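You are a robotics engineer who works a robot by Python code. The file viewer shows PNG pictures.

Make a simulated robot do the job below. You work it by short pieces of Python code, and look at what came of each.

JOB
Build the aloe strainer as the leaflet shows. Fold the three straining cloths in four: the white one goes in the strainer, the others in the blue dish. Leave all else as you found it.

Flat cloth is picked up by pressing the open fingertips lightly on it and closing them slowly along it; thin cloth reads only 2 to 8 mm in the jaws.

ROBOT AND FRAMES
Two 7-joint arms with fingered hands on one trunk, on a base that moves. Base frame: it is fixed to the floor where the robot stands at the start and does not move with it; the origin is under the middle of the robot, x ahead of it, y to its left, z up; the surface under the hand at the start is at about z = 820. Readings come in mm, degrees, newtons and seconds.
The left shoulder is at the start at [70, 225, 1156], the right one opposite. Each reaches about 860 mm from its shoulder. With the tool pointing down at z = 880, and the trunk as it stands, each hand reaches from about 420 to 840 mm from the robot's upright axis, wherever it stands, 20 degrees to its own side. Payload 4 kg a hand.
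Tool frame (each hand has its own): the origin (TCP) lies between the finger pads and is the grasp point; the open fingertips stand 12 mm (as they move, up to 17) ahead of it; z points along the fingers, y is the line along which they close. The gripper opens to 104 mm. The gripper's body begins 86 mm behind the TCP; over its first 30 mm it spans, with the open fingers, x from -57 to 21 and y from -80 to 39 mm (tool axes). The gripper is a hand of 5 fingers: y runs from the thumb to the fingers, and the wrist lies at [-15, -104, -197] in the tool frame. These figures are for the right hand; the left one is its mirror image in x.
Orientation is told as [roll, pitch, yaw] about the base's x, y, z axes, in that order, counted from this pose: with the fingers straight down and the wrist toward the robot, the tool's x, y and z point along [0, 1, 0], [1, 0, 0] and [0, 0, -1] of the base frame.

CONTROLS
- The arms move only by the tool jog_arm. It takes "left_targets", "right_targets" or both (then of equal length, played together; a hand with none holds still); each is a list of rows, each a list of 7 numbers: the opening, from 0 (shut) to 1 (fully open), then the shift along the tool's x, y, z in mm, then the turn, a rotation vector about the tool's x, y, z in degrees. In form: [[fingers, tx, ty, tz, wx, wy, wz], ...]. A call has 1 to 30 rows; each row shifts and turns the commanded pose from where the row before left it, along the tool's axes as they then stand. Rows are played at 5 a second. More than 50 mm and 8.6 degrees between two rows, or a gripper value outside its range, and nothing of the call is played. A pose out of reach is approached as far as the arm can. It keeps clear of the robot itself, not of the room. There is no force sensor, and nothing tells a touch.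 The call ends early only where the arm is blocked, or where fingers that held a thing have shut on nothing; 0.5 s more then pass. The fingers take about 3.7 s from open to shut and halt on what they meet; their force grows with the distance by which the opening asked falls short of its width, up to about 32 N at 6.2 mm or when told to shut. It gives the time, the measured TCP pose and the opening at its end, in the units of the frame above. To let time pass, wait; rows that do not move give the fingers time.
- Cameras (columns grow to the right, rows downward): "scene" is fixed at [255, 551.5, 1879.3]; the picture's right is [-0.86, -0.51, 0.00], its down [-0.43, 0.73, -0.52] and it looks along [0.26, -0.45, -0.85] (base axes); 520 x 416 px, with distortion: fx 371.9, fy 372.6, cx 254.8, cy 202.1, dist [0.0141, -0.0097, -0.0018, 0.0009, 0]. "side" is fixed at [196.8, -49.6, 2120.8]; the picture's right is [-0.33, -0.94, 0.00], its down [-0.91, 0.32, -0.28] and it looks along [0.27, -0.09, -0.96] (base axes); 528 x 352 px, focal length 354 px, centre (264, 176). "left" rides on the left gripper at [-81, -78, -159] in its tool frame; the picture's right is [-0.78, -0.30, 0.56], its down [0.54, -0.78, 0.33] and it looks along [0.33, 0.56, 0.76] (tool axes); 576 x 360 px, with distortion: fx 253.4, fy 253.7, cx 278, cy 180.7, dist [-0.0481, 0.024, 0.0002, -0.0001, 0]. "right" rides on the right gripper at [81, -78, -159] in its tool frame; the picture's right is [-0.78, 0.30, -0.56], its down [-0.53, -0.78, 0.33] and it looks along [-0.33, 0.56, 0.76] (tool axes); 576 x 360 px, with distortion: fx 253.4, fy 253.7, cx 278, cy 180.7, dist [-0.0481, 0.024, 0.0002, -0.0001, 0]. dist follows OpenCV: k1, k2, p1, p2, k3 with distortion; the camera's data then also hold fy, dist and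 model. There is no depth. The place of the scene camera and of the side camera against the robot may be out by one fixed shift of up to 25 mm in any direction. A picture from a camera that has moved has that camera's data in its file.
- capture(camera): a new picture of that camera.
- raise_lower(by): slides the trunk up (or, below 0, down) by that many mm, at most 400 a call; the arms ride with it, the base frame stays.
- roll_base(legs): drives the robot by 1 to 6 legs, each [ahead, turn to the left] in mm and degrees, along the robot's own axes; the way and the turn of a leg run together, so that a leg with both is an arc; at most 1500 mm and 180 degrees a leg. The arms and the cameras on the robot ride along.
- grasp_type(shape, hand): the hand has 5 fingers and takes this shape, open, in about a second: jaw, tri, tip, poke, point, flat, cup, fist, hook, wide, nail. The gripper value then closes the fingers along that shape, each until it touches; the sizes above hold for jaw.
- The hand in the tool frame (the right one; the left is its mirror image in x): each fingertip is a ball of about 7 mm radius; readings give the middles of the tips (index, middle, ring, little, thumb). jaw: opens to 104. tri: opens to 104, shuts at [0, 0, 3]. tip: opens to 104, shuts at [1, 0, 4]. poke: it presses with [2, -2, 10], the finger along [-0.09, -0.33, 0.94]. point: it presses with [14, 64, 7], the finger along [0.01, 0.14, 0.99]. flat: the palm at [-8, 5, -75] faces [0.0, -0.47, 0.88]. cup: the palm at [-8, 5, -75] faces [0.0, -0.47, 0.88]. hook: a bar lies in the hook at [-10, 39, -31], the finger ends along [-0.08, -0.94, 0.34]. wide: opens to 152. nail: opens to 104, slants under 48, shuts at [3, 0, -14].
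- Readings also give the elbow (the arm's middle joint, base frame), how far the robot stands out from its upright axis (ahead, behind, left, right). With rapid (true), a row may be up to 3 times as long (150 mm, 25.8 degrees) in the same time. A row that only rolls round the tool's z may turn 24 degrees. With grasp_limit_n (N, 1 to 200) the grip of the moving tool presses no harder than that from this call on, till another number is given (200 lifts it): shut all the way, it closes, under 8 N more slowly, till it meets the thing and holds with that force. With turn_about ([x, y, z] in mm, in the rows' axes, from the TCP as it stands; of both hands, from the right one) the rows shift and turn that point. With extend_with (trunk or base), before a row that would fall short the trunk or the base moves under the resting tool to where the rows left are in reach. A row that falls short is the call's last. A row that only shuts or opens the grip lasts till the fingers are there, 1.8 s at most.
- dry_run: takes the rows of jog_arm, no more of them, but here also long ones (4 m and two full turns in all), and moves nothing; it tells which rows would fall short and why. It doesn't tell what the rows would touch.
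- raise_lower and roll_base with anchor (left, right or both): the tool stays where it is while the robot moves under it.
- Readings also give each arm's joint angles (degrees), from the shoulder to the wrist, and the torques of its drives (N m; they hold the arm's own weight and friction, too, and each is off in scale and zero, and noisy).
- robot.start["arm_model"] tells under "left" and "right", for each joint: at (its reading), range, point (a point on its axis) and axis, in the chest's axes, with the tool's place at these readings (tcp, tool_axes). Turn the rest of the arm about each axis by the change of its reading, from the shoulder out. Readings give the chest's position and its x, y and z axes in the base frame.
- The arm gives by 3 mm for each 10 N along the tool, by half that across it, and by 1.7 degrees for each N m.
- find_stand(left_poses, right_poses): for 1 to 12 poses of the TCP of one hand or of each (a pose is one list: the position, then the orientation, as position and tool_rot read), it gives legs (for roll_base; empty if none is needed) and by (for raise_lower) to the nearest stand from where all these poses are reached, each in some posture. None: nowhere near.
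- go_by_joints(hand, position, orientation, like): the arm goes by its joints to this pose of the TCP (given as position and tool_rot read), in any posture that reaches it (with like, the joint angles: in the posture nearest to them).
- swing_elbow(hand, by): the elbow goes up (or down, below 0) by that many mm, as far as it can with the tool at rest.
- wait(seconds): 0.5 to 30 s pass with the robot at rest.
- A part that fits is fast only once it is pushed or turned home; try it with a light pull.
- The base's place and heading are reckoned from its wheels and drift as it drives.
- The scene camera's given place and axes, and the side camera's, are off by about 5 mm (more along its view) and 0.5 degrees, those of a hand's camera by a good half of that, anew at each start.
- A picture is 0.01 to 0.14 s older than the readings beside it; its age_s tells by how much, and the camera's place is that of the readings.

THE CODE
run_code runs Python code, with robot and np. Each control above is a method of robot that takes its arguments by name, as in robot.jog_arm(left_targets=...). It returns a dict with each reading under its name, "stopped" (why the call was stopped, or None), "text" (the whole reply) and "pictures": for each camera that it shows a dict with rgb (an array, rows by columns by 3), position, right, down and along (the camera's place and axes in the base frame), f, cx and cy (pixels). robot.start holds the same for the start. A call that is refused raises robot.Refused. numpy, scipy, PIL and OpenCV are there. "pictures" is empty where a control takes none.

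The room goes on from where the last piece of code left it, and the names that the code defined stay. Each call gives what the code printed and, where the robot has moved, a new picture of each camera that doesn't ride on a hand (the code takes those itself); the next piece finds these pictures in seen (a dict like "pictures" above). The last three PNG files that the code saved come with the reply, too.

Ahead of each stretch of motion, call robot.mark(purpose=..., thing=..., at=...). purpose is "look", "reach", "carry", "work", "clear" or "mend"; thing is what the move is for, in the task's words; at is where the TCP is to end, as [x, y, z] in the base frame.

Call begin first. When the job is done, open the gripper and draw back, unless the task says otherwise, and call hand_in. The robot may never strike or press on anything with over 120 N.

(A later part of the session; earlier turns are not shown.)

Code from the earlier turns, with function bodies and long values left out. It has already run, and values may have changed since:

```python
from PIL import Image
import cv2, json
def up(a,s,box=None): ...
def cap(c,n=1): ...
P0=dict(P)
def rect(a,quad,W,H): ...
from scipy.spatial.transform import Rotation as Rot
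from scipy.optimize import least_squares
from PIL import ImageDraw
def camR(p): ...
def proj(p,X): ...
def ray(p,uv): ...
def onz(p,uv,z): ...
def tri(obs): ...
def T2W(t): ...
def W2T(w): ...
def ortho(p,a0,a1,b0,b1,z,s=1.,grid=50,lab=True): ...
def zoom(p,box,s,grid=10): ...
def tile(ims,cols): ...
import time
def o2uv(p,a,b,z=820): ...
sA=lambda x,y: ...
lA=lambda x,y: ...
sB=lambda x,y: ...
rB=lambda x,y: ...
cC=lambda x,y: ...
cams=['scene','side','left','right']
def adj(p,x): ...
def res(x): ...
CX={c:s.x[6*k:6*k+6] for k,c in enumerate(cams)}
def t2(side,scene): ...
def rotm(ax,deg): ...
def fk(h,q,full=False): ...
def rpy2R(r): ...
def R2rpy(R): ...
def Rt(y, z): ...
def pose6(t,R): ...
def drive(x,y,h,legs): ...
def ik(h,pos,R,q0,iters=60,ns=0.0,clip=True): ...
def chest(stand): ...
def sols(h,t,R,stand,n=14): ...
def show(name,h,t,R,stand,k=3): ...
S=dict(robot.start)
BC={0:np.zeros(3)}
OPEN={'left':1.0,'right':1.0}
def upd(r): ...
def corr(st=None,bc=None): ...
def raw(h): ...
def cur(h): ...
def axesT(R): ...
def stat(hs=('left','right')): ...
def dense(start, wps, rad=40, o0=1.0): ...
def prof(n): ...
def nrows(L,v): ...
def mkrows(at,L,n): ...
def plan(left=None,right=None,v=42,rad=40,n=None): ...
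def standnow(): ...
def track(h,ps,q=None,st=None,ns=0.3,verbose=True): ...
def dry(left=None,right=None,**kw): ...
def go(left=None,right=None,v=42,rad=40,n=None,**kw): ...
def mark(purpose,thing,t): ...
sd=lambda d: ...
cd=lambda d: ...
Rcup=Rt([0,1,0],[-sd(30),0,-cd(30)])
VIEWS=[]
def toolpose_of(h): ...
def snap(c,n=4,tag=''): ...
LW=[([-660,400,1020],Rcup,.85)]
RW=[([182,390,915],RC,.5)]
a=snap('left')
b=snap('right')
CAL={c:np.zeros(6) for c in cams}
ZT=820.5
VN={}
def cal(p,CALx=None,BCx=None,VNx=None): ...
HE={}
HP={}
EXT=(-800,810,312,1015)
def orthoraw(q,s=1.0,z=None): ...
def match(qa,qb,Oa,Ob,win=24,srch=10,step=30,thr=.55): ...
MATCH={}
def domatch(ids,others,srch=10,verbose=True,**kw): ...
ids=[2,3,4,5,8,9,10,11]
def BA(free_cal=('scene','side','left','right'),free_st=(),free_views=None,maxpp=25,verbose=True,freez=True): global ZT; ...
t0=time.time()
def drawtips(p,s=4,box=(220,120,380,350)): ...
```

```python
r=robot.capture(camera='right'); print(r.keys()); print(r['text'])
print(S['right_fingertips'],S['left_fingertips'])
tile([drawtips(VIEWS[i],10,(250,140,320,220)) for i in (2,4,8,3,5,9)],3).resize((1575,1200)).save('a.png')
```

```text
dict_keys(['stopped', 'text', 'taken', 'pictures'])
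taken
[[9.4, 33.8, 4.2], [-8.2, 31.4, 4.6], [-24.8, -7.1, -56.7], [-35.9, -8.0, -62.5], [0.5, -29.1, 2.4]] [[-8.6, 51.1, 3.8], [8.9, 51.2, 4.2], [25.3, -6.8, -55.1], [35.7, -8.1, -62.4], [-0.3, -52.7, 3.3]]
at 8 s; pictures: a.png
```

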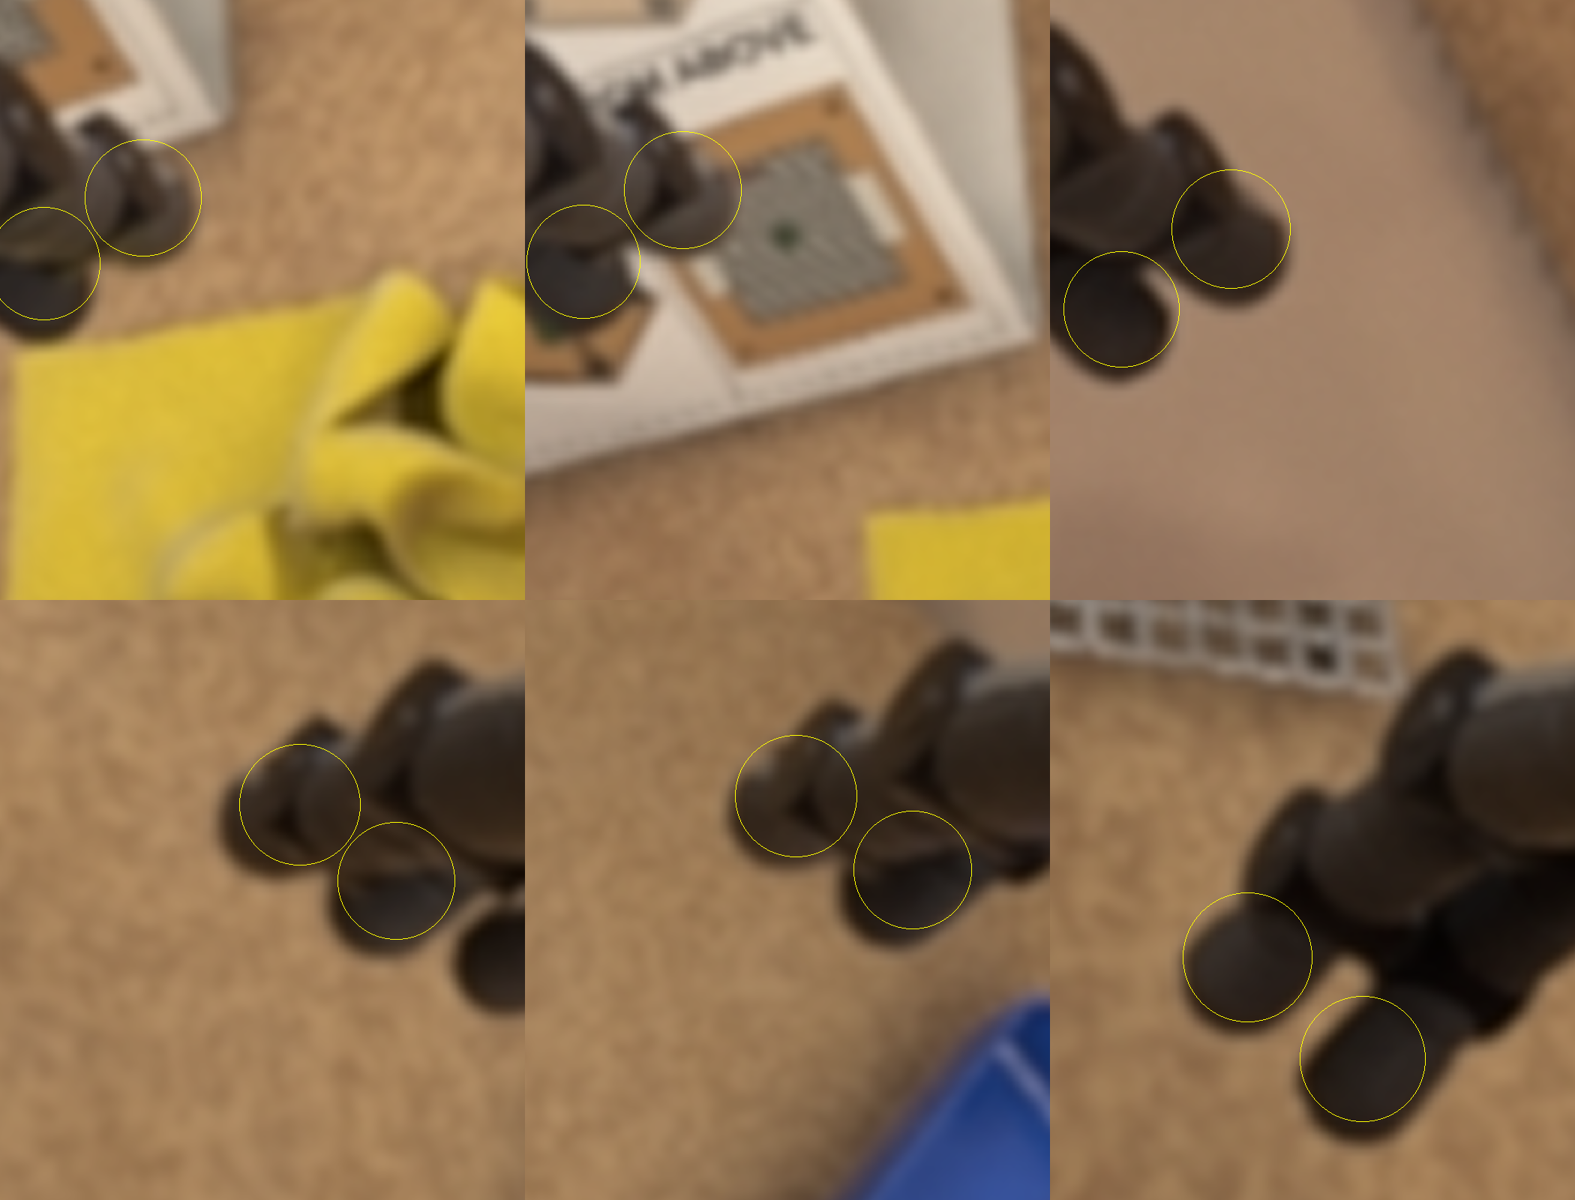

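```python
TIPOBS=[(2,0,(268.7,167.6)),(2,1,(254.7,178.4)),(4,0,(270.9,166.3)),(4,1,(257.6,177.3)),(8,0,(274.4,173.3)),(8,1,(258.7,183.3)),
(3,0,(287.1,169.3)),(3,1,(301.7,179.7)),(5,0,(284.9,168.3)),(5,1,(299.6,178.3)),(9,0,(275.7,189.6)),(9,1,(291.3,204))]
def toolcam(h,C=None):
    C=CAL[h] if C is None else C
    q={k:P0[h][k] for k in('f','fy','cx','cy','dist')}; M=Rot.from_rotvec(np.radians(C[3:])).as_matrix()@HE[h]
    q['position']=HP[h]+C[:3]; q['right'],q['down'],q['along']=M.T; return q
def BA(free_cal=('scene','side','left','right'),free_st=(),free_views=None,maxpp=20,verbose=True,freez=True):
    global ZT
    hv=sorted({i for k in MATCH for i in k if VIEWS[i]['cam'] in('left','right')})
    if free_views is not None: hv=[i for i in hv if i in free_views]
    fixed=not free_cal and not freez
    keys=[k for k in MATCH if not fixed or any(i in hv or (VIEWS[i]['cam'] in HE and VIEWS[i]['stand'] in free_st) for i in k)]
    M={k:MATCH[k][np.linspace(0,len(MATCH[k])-1,min(maxpp,len(MATCH[k]))).astype(int)] for k in keys}
    loc={k:[ray(VIEWS[i],m[:,2*n:2*n+2])@camR(VIEWS[i]).T for n,i in enumerate(k)] for k,m in M.items()}
    def unpack(x):
        C=dict(CAL);B=dict(BC);N=dict(VN);o=0
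        for c in free_cal: C[c]=x[o:o+6];o+=6
        for s_ in free_st: B[s_]=x[o:o+3];o+=3
        for i in hv: N[i]=x[o:o+6];o+=6
        return C,B,N,(x[o] if freez else ZT)
    x0=np.concatenate([CAL[c] for c in free_cal]+[BC[s_] for s_ in free_st]+[VN.get(i,np.zeros(6)) for i in hv]+[[ZT]])
    used={i for k in keys for i in k}; cache={}
    def res(x,split=False):
        C,B,N,z=unpack(x); r=[];d={};q={};sig={}
        for i in used:
            v=VIEWS[i]; sig[i]=(C[v['cam']].tobytes(),B[v['stand']].tobytes(),N[i].tobytes() if i in N else 0)
            if (i,sig[i]) not in cache: cache[(i,sig[i])]=cal(v,C,B,N)
            q[i]=cache[(i,sig[i])]
        for k in keys:
            ck=(k,sig[k[0]],sig[k[1]],z)
            if ck not in cache:
                pts=[];sg=0
                for n,i in enumerate(k):
                    v=loc[k][n]@np.array([q[i]['right'],q[i]['down'],q[i]['along']]); t=(z-q[i]['position'][2])/v[:,2]
                    pts.append(q[i]['position'][:2]+v[:,:2]*t[:,None]); sg=sg+(0.08*t/np.abs(v[:,2])**.5/q[i]['f'])**2
                e=(pts[0]-pts[1]); cache[ck]=(e,(e/np.sqrt(sg+.01)[:,None]).ravel())
            d[k]=cache[ck][0]; r.append(cache[ck][1])
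        if split: return d
        for c in free_cal: r.append(C[c]/([15]*3+[.5]*3 if c in('scene','side') else [3]*3+[.35]*3))
        for i,k,uv in TIPOBS:
            h=VIEWS[i]['cam']
            if h in free_cal: r.append((proj(toolcam(h,C[h]),VIEWS[i]['tips'][k])-uv)/2.5)
        for s_ in free_st: r.append(B[s_]/[30,30,3])
        for i in hv: r.append(N[i]/([.5]*3+[.08]*3))
        r.append([(z-820)/2.5]); r.append([0 if freez else x[-1]-ZT])
        return np.concatenate(r)
    s=least_squares(res,x0,loss='soft_l1',x_scale='jac',max_nfev=15)
    C,B,N,z=unpack(s.x); CAL.update(C);BC.update(B);VN.update(N);ZT=z
    if verbose:
        d=res(s.x,True); allr=np.concatenate([np.linalg.norm(v,axis=1) for v in d.values()])
        cov=np.sqrt(np.diag(np.linalg.pinv(s.jac.T@s.jac)))
        print('cost %.0f n %d med %.2f 90%% %.2f ZT %.2f +-%.2f'%(s.cost,len(allr),np.median(allr),np.percentile(allr,90),ZT,cov[-1]))
        for n,c in enumerate(free_cal): print(c,np.round(CAL[c],2).tolist(),'+-',np.round(cov[6*n:6*n+6],2).tolist())
        for s_ in free_st: print('stand',s_,np.round(BC[s_],2).tolist())
        for i in hv[-4:]: print(' view',i,np.round(VN[i],2).tolist())
BA()
# ---- edge model fitting (table coordinates) ----
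def boxedges(c,R,half,cam,ends=(0,1),trim=1.5,step=3):
    # visible edges of a box; R columns are its axes; returns points and tangents
    P_=[];T_=[]; half=np.array(half,float); v=R.T@(cam-c)
    for k in range(3):
        i,j=[m for m in range(3) if m!=k]
        for si in(-1,1):
            for sj in(-1,1):
                if si*v[i]>half[i] or sj*v[j]>half[j]:
                    yield (k,si,sj),(i,j)
def seg(p0,p1,n=None,trim=2):
    p0=np.array(p0,float);p1=np.array(p1,float);L=np.linalg.norm(p1-p0);t=(p1-p0)/L
    return p0+np.linspace(trim,L-trim,n)[:,None]*t,np.tile(t,(n,1))
def boxpts(c,R,half,keys,n):
    Ps=[];Ts=[]
    for (k,si,sj),(i,j) in keys:
        a=np.zeros(3);a[i]=si*half[i];a[j]=sj*half[j];b=a.copy();a[k]=-half[k];b[k]=half[k]
        p,t=seg(c+R@a,c+R@b,n[k]);Ps.append(p);Ts.append(t)
    return np.vstack(Ps),np.vstack(Ts)
def handmask(v):
    a=cv2.GaussianBlur(v['rgb'].astype(np.float32),(0,0),1); 
    m=((a[...,0]-a[...,2])<32)&(a.max(-1)<175)
    return cv2.dilate(m.astype(np.uint8),np.ones((5,5),np.uint8))>0
from scipy.ndimage import map_coordinates
def findedges(q,img,X,Tn,srch,mask=None,minmag=4):
    uv=proj(q,T2W(X)); d=proj(q,T2W(X+Tn*.5))-uv; d/=np.linalg.norm(d,axis=1,keepdims=True)+1e-9; n=np.c_[-d[:,1],d[:,0]]
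    ss=np.arange(-srch-1,srch+1.01,.25); acc=0
    for o in(-1,0,1):
        pts=uv[:,None]+n[:,None]*ss[None,:,None]+d[:,None]*o
        acc=acc+np.stack([map_coordinates(img[...,c],[pts[...,1],pts[...,0]],order=3,mode='nearest',prefilter=False) for c in range(3)],-1)/3
    g=np.linalg.norm(acc[:,4:]-acc[:,:-4],axis=-1); sg=ss[2:-2]
    k=(g*np.exp(-.5*(sg/(srch*1.2))**2)).argmax(1)
    for it in range(8):
        kk=np.clip(k,1,len(sg)-2); r_=np.arange(len(k)); k=np.where(g[r_,kk+1]>g[r_,kk],kk+1,np.where(g[r_,kk-1]>g[r_,kk],kk-1,kk))
    ok=(k>0)&(k<len(sg)-1); kk=np.clip(k,1,len(sg)-2); r_=np.arange(len(k))
    den=g[r_,kk-1]-2*g[r_,kk]+g[r_,kk+1]; off=sg[kk]+.25*.5*(g[r_,kk-1]-g[r_,kk+1])/np.where(np.abs(den)<1e-6,-1,den)
    h,w=img.shape[:2]; ok&=(g[r_,kk]>minmag)&(uv[:,0]>3)&(uv[:,0]<w-4)&(uv[:,1]>3)&(uv[:,1]<h-4)&(np.abs(off)<=srch)
    ok&=((T2W(X)-q['position'])@q['along']>0.5*np.linalg.norm(T2W(X)-q['position'],axis=1))
    if mask is not None: ok&=~mask[np.clip(uv[:,1].round().astype(int),0,h-1),np.clip(uv[:,0].round().astype(int),0,w-1)]
    return uv+n*off[:,None],n,ok,np.minimum(g[r_,kk]/15,1)
from scipy.ndimage import spline_filter
def fitmodel(make,x0,views,prior,srchs=(4,3,2,1.5),usemask=True,minmag=4,masks=None):
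    # make(x0,campos)-> function x -> (points,tangents)
    x=np.array(x0,float); qs=[cal(v) for v in views]
    imgs=[np.stack([spline_filter(v['rgb'][...,c].astype(float)) for c in range(3)],-1) for v in views]
    ms=masks or [handmask(v) if usemask else None for v in views]
    for sr in srchs:
        fs=[make(x,W2T(q['position'])) for q in qs]; E=[]
        for f,q,im,m in zip(fs,qs,imgs,ms): E.append(findedges(q,im,*f(x),sr if q['cam'] in HE else max(1.2,sr/2),m,minmag))
        def res(y):
            r=[(y-x0)/np.array(prior)]
            for f,q,(t,n,ok,w) in zip(fs,qs,E): r.append((((proj(q,T2W(f(y)[0]))-t)*n).sum(1)*w)[ok]/.3)
            return np.concatenate(r)
        s=least_squares(res,x,loss='cauchy' if sr<3.5 else 'soft_l1',x_scale='jac'); x=s.x
    sdv=np.sqrt(np.diag(np.linalg.pinv(s.jac.T@s.jac)))
    print('fit',np.round(x,2).tolist(),'+-',np.round(sdv,2).tolist(),'n',[int(e[2].sum()) for e in E],'med %.2f px'%(np.median(np.abs(s.fun[len(x):]))*.3))
    return x
def overlay(v,X,size=500,pad=12,maxs=12,col=(255,0,0),more=()):
    q=cal(v); uv=proj(q,T2W(X)); h,w=v['rgb'].shape[:2]
    ins=(uv[:,0]>-20)&(uv[:,0]<w+20)&(uv[:,1]>-20)&(uv[:,1]<h+20)
    if not ins.any(): return Image.new('RGB',(size,size))
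    lo=uv[ins].min(0)-pad;hi=uv[ins].max(0)+pad;c=(lo+hi)/2;r=max((hi-lo).max()/2,size/maxs/2); box=(c[0]-r,c[1]-r,c[0]+r,c[1]+r); s=size/(2*r)
    im=zoom(q,box,s,0); d=ImageDraw.Draw(im)
    for U,cl in [(uv,col)]+[(proj(q,T2W(m)),(0,255,255)) for m in more]:
        for x,y in (U-box[:2])*s:
            if abs(x)<1e4 and abs(y)<1e4: d.ellipse([x-1,y-1,x+1,y+1],fill=cl)
    d.text((3,3),'%s %d'%(v['cam'],v['id'])); return im
def showfit(make,x,views,cols=3,size=500,name='a.png',**kw):
    tile([overlay(v,make(x,W2T(cal(v)['position']))(x)[0],size,**kw) for v in views],min(cols,len(views))).save(name)
# lying post: x=(a,b of the middle, yaw of the pin direction from +a, length, width)
def lying(x0,cam):
    def geo(x): return np.array([x[0],x[1],ZT+x[4]/2]),rotm([0,0,1],x[2]),np.array([x[3]/2,x[4]/2,x[4]/2])
    keys=list(boxedges(*geo(x0),cam))
    return lambda x:boxpts(*geo(x),keys,(25,5,5))
V=lambda *i:[VIEWS[k] for k in i]
xC=fitmodel(lying,[136,385,0,150,19],V(9,5,6,7),[5,5,3,5,2]); showfit(lying,xC,V(9,5,6))
xB=fitmodel(lying,[-49,463,90,150,19],V(9,2,4,10,11),[5,5,3,5,2]); showfit(lying,xB,V(9,4,10),name='b.png')
xA=fitmodel(lying,[-207,873,-90,150,19],V(2,4,5,10,11),[5,5,3,5,2]); showfit(lying,xA,V(2,4,10),name='c.png')
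xD=fitmodel(lying,[714,831,90,150,19],V(9,10,11),[5,5,3,2,.5])
```

```text
cost 45 n 371 med 0.12 90% 0.27 ZT 820.39 +-1.39
scene [7.8, 0.03, -15.5, 0.39, 0.51, 0.42] +- [1.58, 1.46, 1.51, 0.06, 0.04, 0.07]
side [4.09, -3.54, -15.2, -0.11, 0.26, -0.11] +- [1.94, 1.46, 1.44, 0.05, 0.08, 0.07]
left [-0.48, -0.2, -2.62, 0.16, -0.05, 0.22] +- [0.69, 1.07, 1.16, 0.07, 0.06, 0.08]
right [-1.46, 5.1, 4.72, -0.02, 0.16, -0.2] +- [0.85, 1.06, 1.2, 0.06, 0.05, 0.08]
 view 4 [0.02, -0.16, -0.13, 0.02, 0.01, 0.03]
 view 5 [-0.02, -0.25, -0.18, -0.01, -0.01, -0.01]
 view 8 [0.06, 0.18, 0.27, -0.02, 0.04, -0.03]
 view 9 [-0.06, 0.13, -0.01, 0.03, -0.0, 0.02]
fit [134.48, 387.39, 0.38, 149.0, 19.34] +- [0.09, 0.04, 0.05, 0.18, 0.06] n [78, 47, 105, 78] med 0.13 px
fit [-49.57, 465.67, 91.56, 149.24, 19.32] +- [0.04, 0.08, 0.05, 0.15, 0.05] n [91, 30, 56, 104, 99] med 0.12 px
fit [-204.94, 870.48, -89.33, 149.58, 19.54] +- [0.06, 0.18, 0.07, 0.34, 0.1] n [76, 91, 67, 99, 80] med 0.14 px
fit [702.88, 828.25, 90.48, 149.76, 19.63] +- [0.16, 0.31, 0.17, 0.6, 0.13] n [98, 97, 96] med 0.12 px
at 8 s; pictures: a.png, b.png, c.png
```

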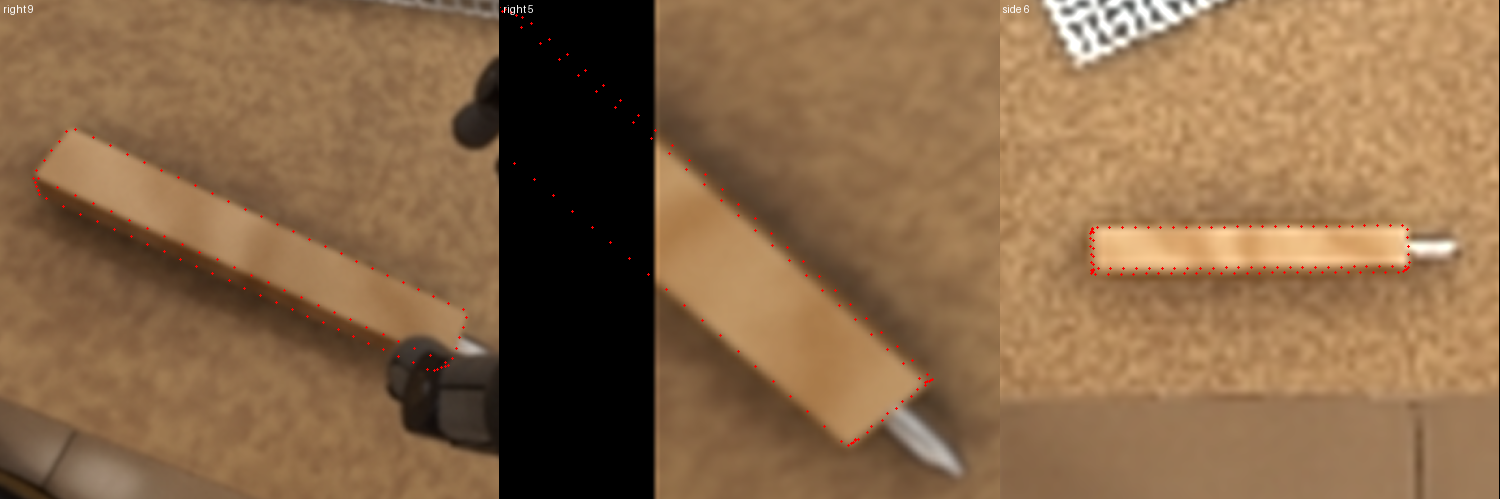

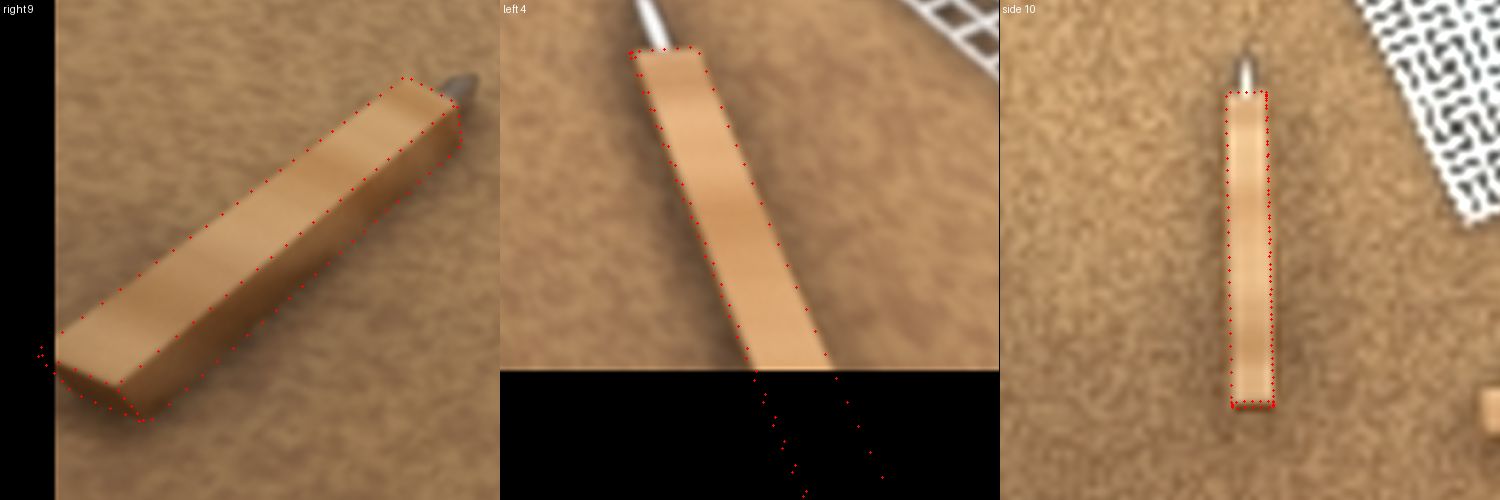

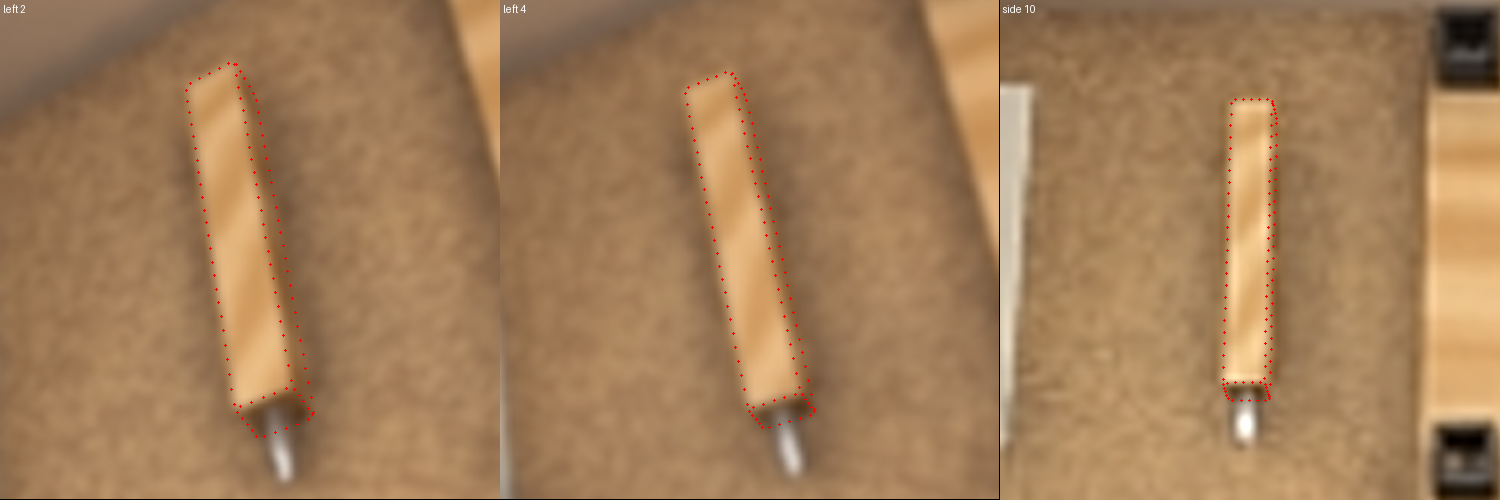

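```python
def circ(c,r,ax=(0,0,1),angs=None):
    ax=np.array(ax,float);ax/=np.linalg.norm(ax);u=np.array([1.,0,0])-ax*ax[0];u/=np.linalg.norm(u);w=np.cross(ax,u)
    t=np.radians(np.arange(0,360,10) if angs is None else angs)[:,None]
    return c+r*(np.cos(t)*u+np.sin(t)*w),-np.sin(t)*u+np.cos(t)*w
def cat(L): return np.vstack([l[0] for l in L]),np.vstack([l[1] for l in L])
# cup: bottom centre a,b,z, tilt a, tilt b, radius top, radius bottom, height
def cupm(x0,cam):
    d=cam[:2]-x0[:2]; an=np.degrees(np.arctan2(d[1],d[0])); h=np.degrees(np.arccos(x0[5]/np.linalg.norm(d)))
    def f(x):
        ax=np.array([np.tan(np.radians(x[3])),np.tan(np.radians(x[4])),1]);ax/=np.linalg.norm(ax);c=x[:3];t=c+ax*x[7]
        L=[circ(t,x[5],ax,an+180+np.linspace(-85,85,18)),circ(c,x[6],ax,an+np.linspace(-75,75,18))]
        for sgn in(-1,1): L.append(seg(circ(c,x[6],ax,[an+sgn*h])[0][0],circ(t,x[5],ax,[an+sgn*h])[0][0],15,6))
        return cat(L)
    return f
xcup=fitmodel(cupm,[-731,398,ZT,0,0,29.5,29,95],V(8,6,7,11),[8,8,.3,.1,.1,2,2,6],srchs=(6,4,3,2),usemask=False); showfit(cupm,xcup,V(8,6,11))
# board: a,b,yaw, half spacing, socket outer, socket top z, board top z, board half, ring R outer, ring top z
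def sock(x,i,j): return np.r_[x[:2],0]+rotm([0,0,1],x[2])@[i*x[3],j*x[3],0]
def boardm(x0,cam):
    def geo(x,i,j): return sock(x,i,j)+[0,0,(x[5]+x[6])/2],rotm([0,0,1],x[2]),np.array([x[4]/2,x[4]/2,(x[5]-x[6])/2])
    K={}
    for i in(-1,1):
        for j in(-1,1):
            c,R,hf=geo(x0,i,j); v=R.T@(cam-c)
            K[i,j]=[e for e in boxedges(c,R,hf,cam) if (e[0][1]*v[e[1][0]]>hf[e[1][0]])!=(e[0][2]*v[e[1][1]]>hf[e[1][1]])]
    d=cam[:2]-x0[:2]; an=np.degrees(np.arctan2(d[1],d[0]))
    def f(x):
        L=[boxpts(*geo(x,i,j),K[i,j],(7,7,6)) for i,j in K]
        L.append(circ(np.r_[x[:2],x[9]],x[8],angs=an+180+np.linspace(-80,80,14))); L.append(circ(np.r_[x[:2],x[6]],x[8],angs=an+np.linspace(-80,80,14)))
        R=rotm([0,0,1],x[2]);c=np.r_[x[:2],x[6]];h=x[7]
        for k in range(4):
            Rk=R@rotm([0,0,1],90*k); L.append(seg(c+Rk@[-70,-h,0],c+Rk@[70,-h,0],10))
        return cat(L)
    return f
xbd=fitmodel(boardm,[8,863,.3,109,31,863,832,130,35,838],V(2,3,4,5,9,10,11),[5,5,1,3,3,5,3,4,3,4],usemask=False,minmag=8); showfit(boardm,xbd,V(4,5,3,10),cols=2,size=750,name='b.png')
# frame: a,b,yaw,half outer,half inner,top z,hole half spacing,hole r
def framem(x0,cam):
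    def f(x):
        R=rotm([0,0,1],x[2]);c=np.r_[x[:2],x[5]];L=[]
        for k in range(4):
            Rk=R@rotm([0,0,1],90*k); L+=[seg(c+Rk@[-x[3],-x[3],0],c+Rk@[x[3],-x[3],0],20,8),seg(c+Rk@[-x[4],-x[4],0],c+Rk@[x[4],-x[4],0],16,8),circ(c+Rk@[x[6],x[6],0],x[7],angs=np.arange(0,360,45))]
        return cat(L)
    return f
xfr=fitmodel(framem,[452,482,-2,131,88,832,109,5],V(3,5,9,10,7),[6,6,2,4,4,3,3,2]); showfit(framem,xfr,V(5,3,10),size=550,name='c.png')
```

```text
fit [-722.02, 400.46, 820.32, 1.4, 0.53, 26.63, 28.51, 95.31] +- [0.28, 0.2, 0.3, 0.23, 0.22, 0.17, 0.16, 0.4] n [65, 64, 64, 61] med 0.27 px
fit [8.59, 857.99, 0.5, 107.88, 29.07, 866.85, 838.93, 129.76, 34.15, 843.37] +- [0.04, 0.09, 0.02, 0.04, 0.07, 0.12, 0.13, 0.1, 0.09, 0.2] n [117, 134, 201, 227, 62, 228, 228] med 0.13 px
fit [451.33, 482.28, -2.36, 129.92, 85.61, 836.26, 107.84, 5.04] +- [0.15, 0.1, 0.03, 0.08, 0.09, 0.24, 0.12, 0.11] n [41, 70, 15, 158, 176] med 0.07 px
at 8 s; pictures: a.png, b.png, c.png
```

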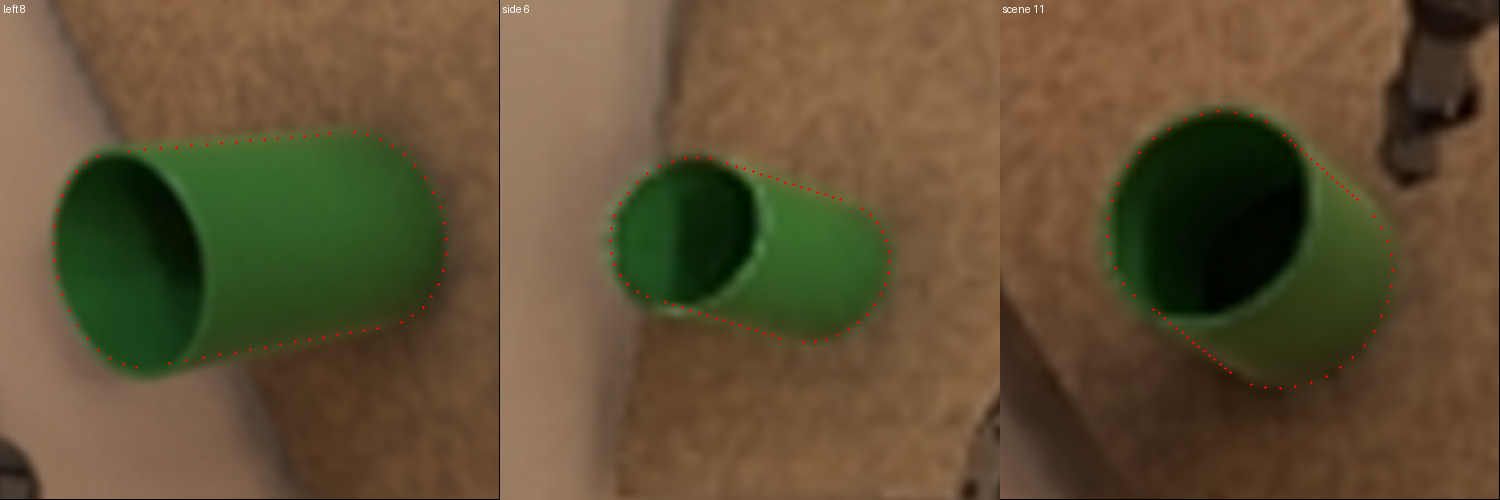

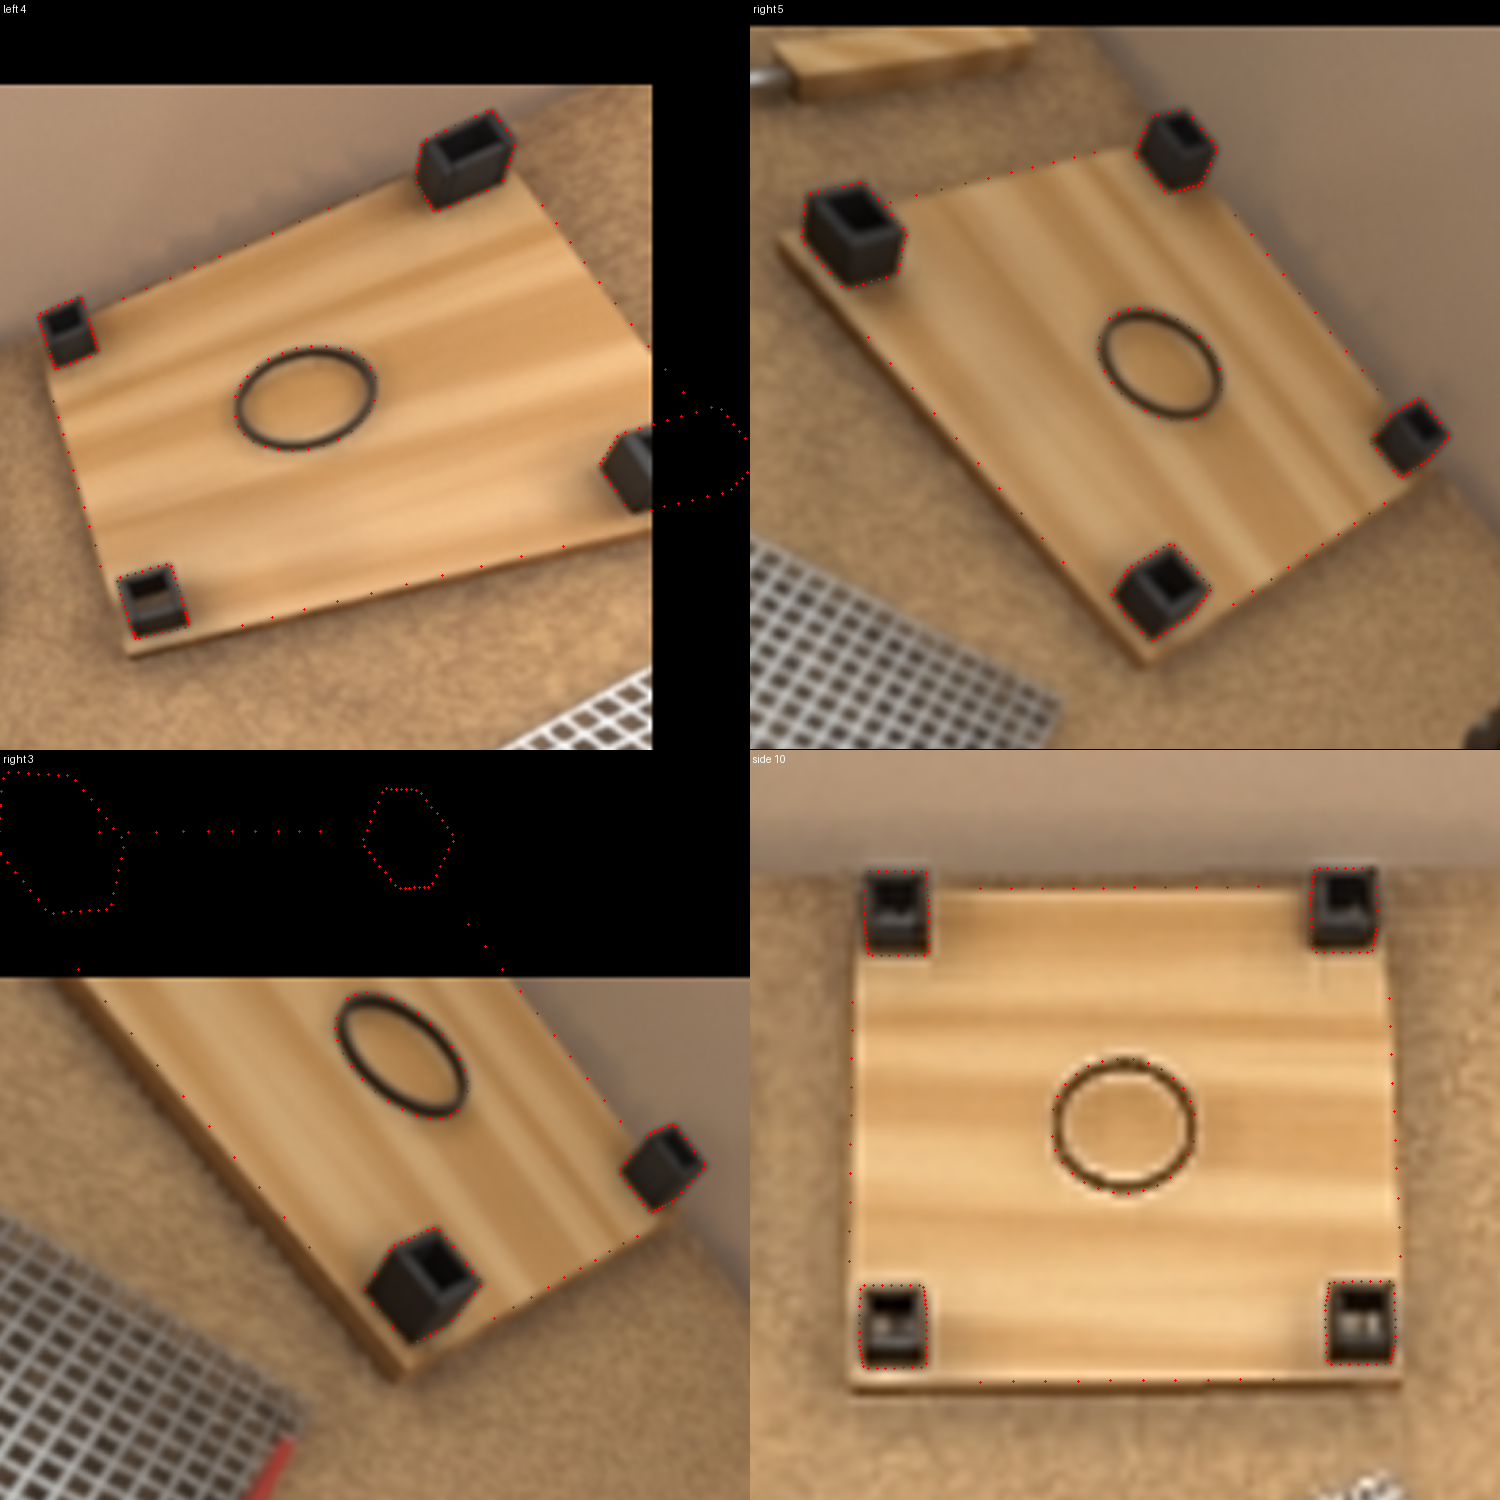

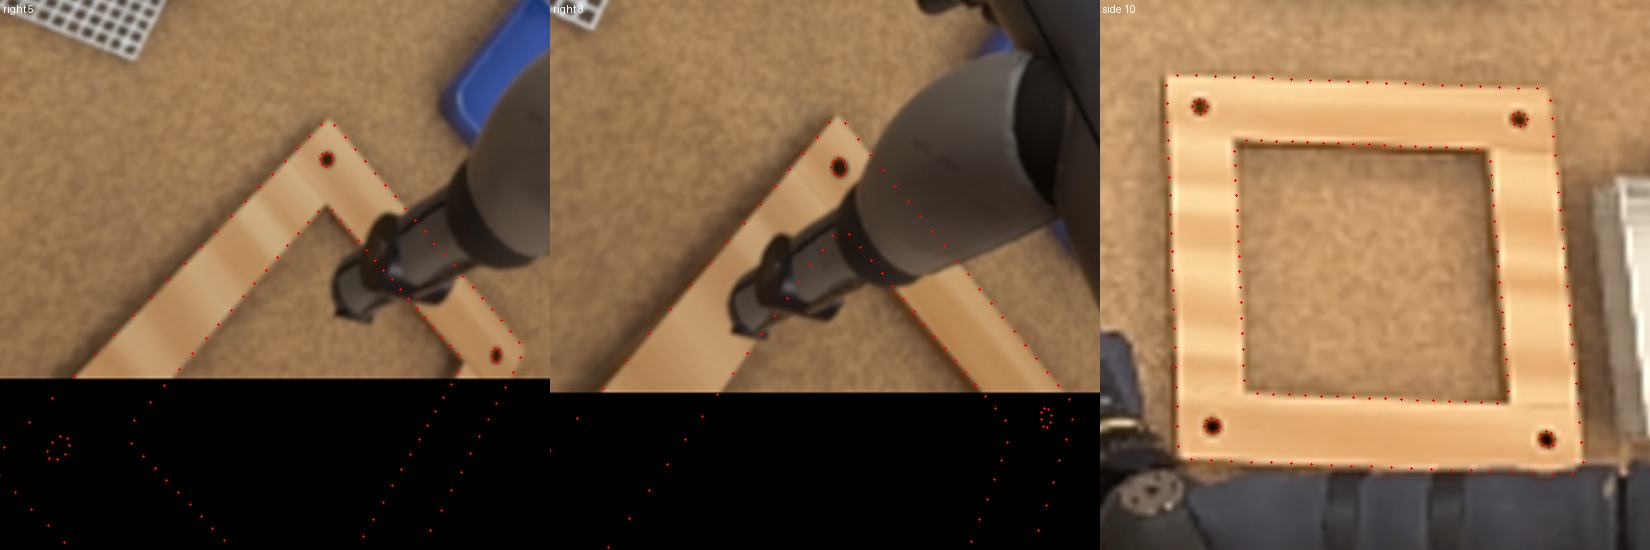

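```python
RC=rotm([0,0,1],0.4)@Rt([0,1,0],[-sd(12),0,-cd(12)])
mark('reach','cup',[-719.5,400.5,890])
go(left=[([-719.5,400.5,890],Rcup,.85)],right=[([175.5,387.6,835.3],RC,.45)],v=30)
a=snap('left');b=snap('right'); print(S['left_fingertips'],S['right_fingertips'])
up(a['rgb'],2).save('a.png');up(b['rgb'],2).save('b.png')
domatch([a['id'],b['id']],[2,3,4,5,8,9,10,11],verbose=False);BA()
```

```text
left at [-719.7  400.2  890.5] off [-0.2 -0.3  0.5] ang 0.4 w 86.4 q [45, 59, -68, 64, 43, -24, 0]
right at [176.5 388.3 837.2] off [1.  0.7 1.9] ang 0.3 w 46.8 q [5, 74, -71, 124, -20, -52, 120]
[[-8.6, 51.1, 3.8], [8.9, 51.2, 4.2], [25.3, -6.8, -55.1], [35.7, -8.1, -62.4], [-0.3, -52.7, 3.3]] [[7.2, 30.0, 4.0], [-9.3, 30.8, 4.7], [-24.6, -7.2, -55.4], [-36.5, -7.8, -60.6], [-0.5, -31.3, 2.6]]
cost 52 n 478 med 0.11 90% 0.26 ZT 820.23 +-1.25
scene [7.93, 0.24, -15.66, 0.39, 0.51, 0.41] +- [1.46, 1.28, 1.31, 0.05, 0.04, 0.06]
side [4.28, -3.2, -15.14, -0.12, 0.27, -0.12] +- [1.78, 1.33, 1.24, 0.05, 0.07, 0.06]
left [-0.4, -0.17, -2.52, 0.16, -0.06, 0.23] +- [0.65, 1.02, 1.1, 0.05, 0.05, 0.07]
right [-1.4, 5.09, 4.78, -0.01, 0.16, -0.19] +- [0.82, 1.02, 1.12, 0.05, 0.05, 0.07]
 view 8 [0.09, 0.13, 0.14, -0.01, 0.03, -0.03]
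 view 9 [-0.1, 0.16, -0.08, 0.02, -0.01, 0.01]
 view 12 [-0.03, 0.09, 0.16, -0.02, 0.02, 0.0]
 view 13 [0.02, 0.02, 0.07, 0.01, 0.02, 0.01]
at 10 s; pictures: scene, side, a.png, b.png
```

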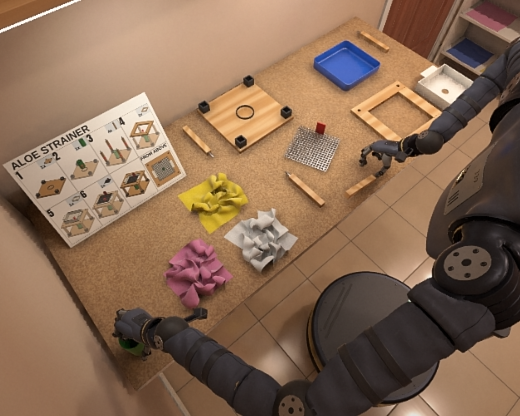

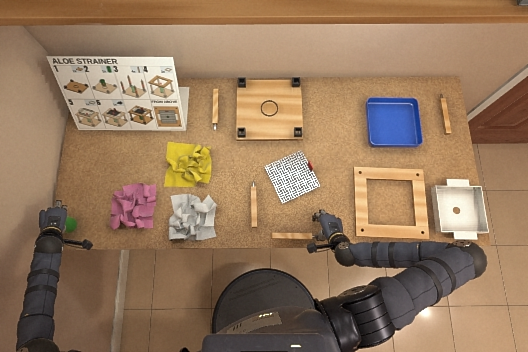

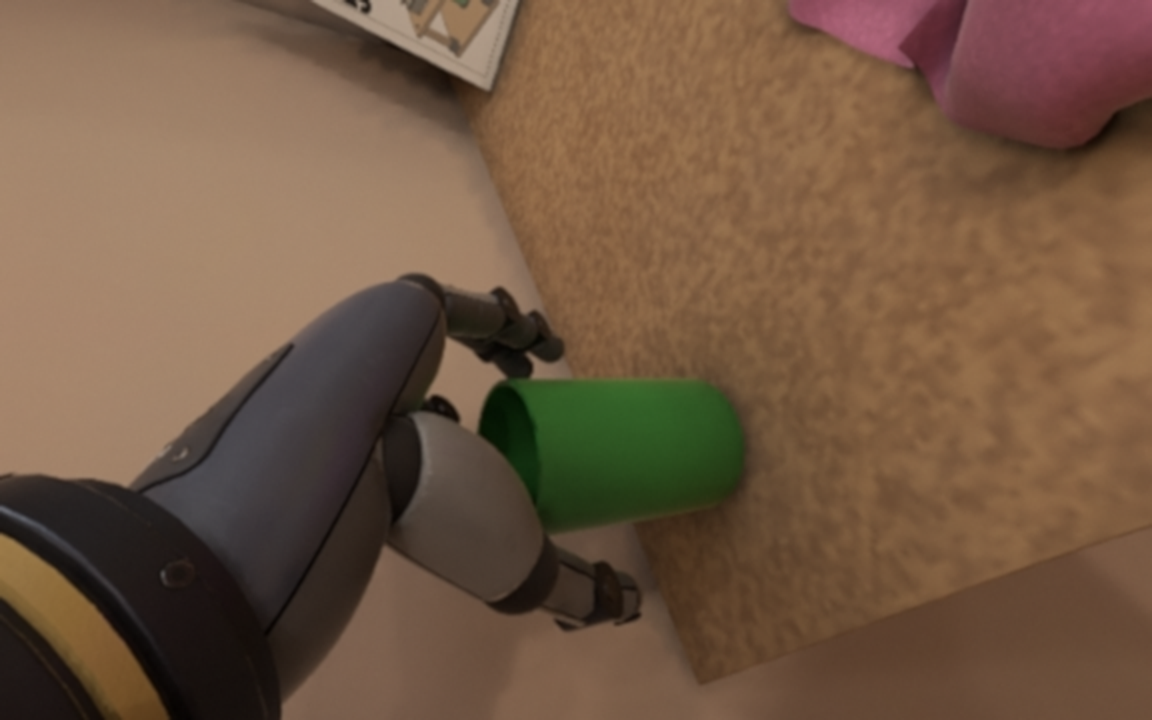

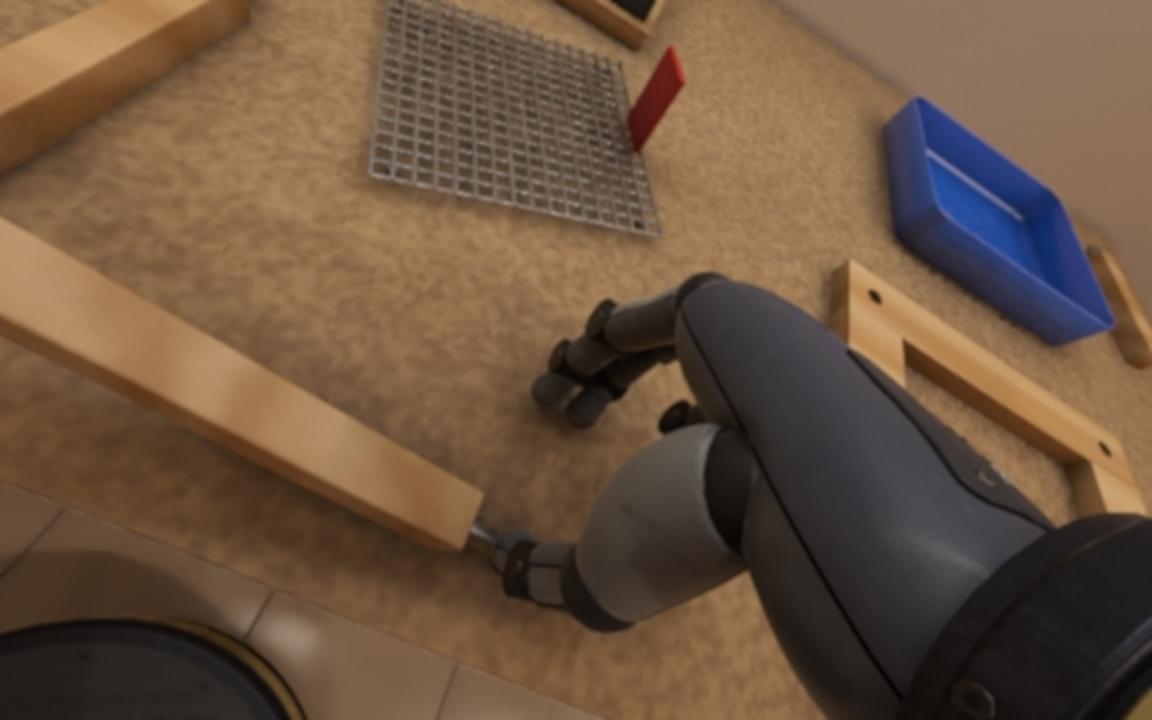

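```python
s1=snap('side');s2=snap('scene')
# free post: bottom-end centre (a,b,z), yaw of pin direction, pitch (pin up +), roll
def postgeo(x):
    R=rotm([0,0,1],x[3])@rotm([0,1,0],-x[4])@rotm([1,0,0],x[5]); return x[:3]+R[:,0]*75,R,np.array([74.7,9.7,9.7])
def postm(x0,cam):
    keys=list(boxedges(*postgeo(x0),cam))
    return lambda x:boxpts(*postgeo(x),keys,(25,5,5))
print(W2T(onz(cal(b),[(241.5,247),(231,275),(0,109)],840)))
xC2=fitmodel(postm,[14,358,830.3,0,0,0],[b,s1,s2],[8,8,5,5,5,5],srchs=(7,5,3,2,1.5)); showfit(postm,xC2,[b,s1,s2])
zoom(b,(210,170,330,320),8,0).save('b.png')
print(S['right_joint torques'])
```

```text
[[158.  366.6 840. ]
 [158.7 347.7 840. ]
 [ -9.9 380.  840. ]]
fit [11.99, 355.24, 871.5, 1.01, -16.35, -0.19] +- [0.24, 0.13, 0.44, 0.07, 0.23, 0.2] n [70, 101, 81] med 0.13 px
[3.08, 10.43, 1.65, 3.62, -0.22, -0.05, -0.21]
at 10 s; pictures: a.png, b.png
```

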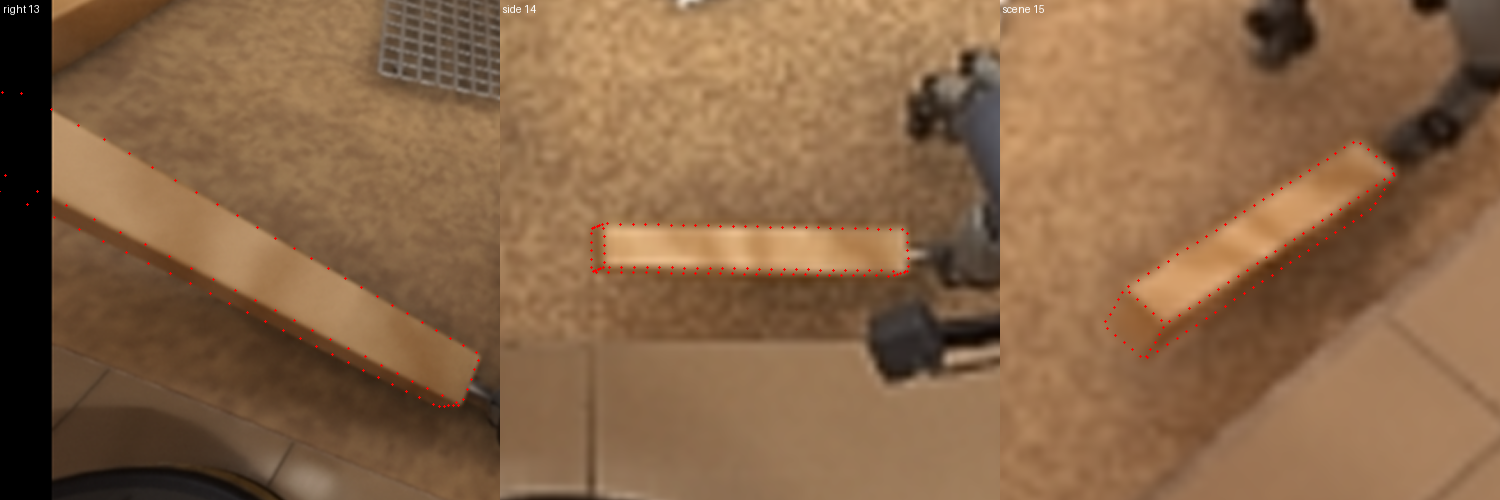

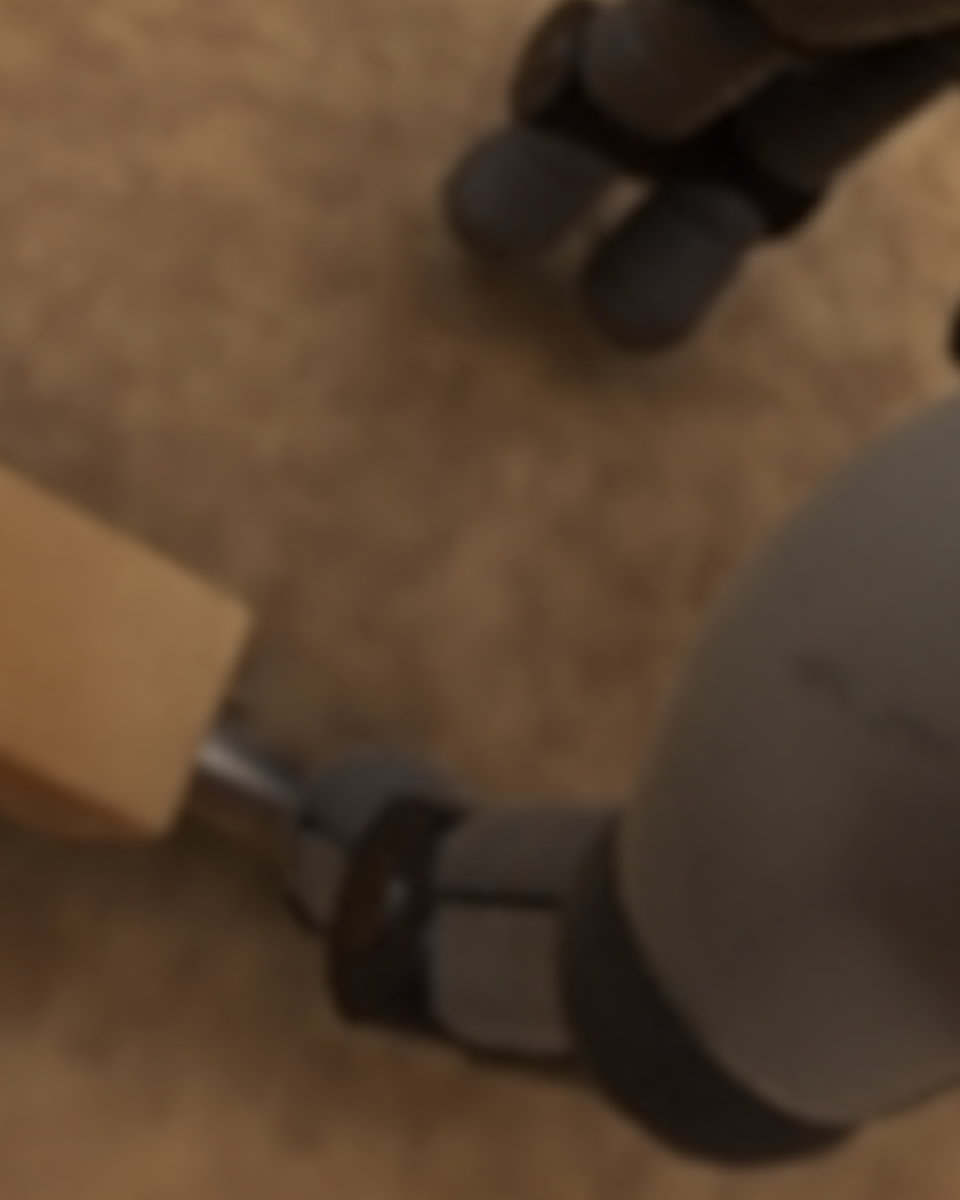

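```python
mark('mend','post',[127,357.5,866])
p,R=cur('right')
rows=[[.45]+list(R.T@np.array([0,0,d]))+[0,0,0] for d in (2.5,3,3.5,4)]
pl=dense((p+[0,0,13],R),[(p+[-2,0,32],None,.48),([128,357.5,868],rotm([0,0,1],.5)@RC,.52)],15,.45)
r2,_=mkrows(*pl,5)
upd(robot.jog_arm(right_targets=[[float(v) for v in r] for r in rows]+r2)); OPEN['right']=.52
stat(['right'])
b=snap('right');s1=snap('side');s2=snap('scene')
xC3=fitmodel(lying,[84,357,1,149.3,19.4],[b,s1,s2],[8,8,5,.3,.1],srchs=(7,5,3,2,1.5)); showfit(lying,xC3,[b,s1,s2])
```

```text
right T [127.4 357.7 866.2] xyz [[-0.979, -0.013, 0.201], [-0.012, 1.0, 0.005], [-0.201, 0.003, -0.98]] w 53.3 q [5, 68, -71, 133, -18, -65, 112] elb [466.0, 255.0, 1186.0]
t 12.2 chest [0.2, -0.0, 1326.5] base [-0.7, -0.5, 0.0]
fit [78.33, 355.84, 1.48, 149.25, 19.31] +- [0.1, 0.04, 0.05, 0.18, 0.07] n [85, 84, 78] med 0.12 px
at 12 s; pictures: scene, side, a.png
```

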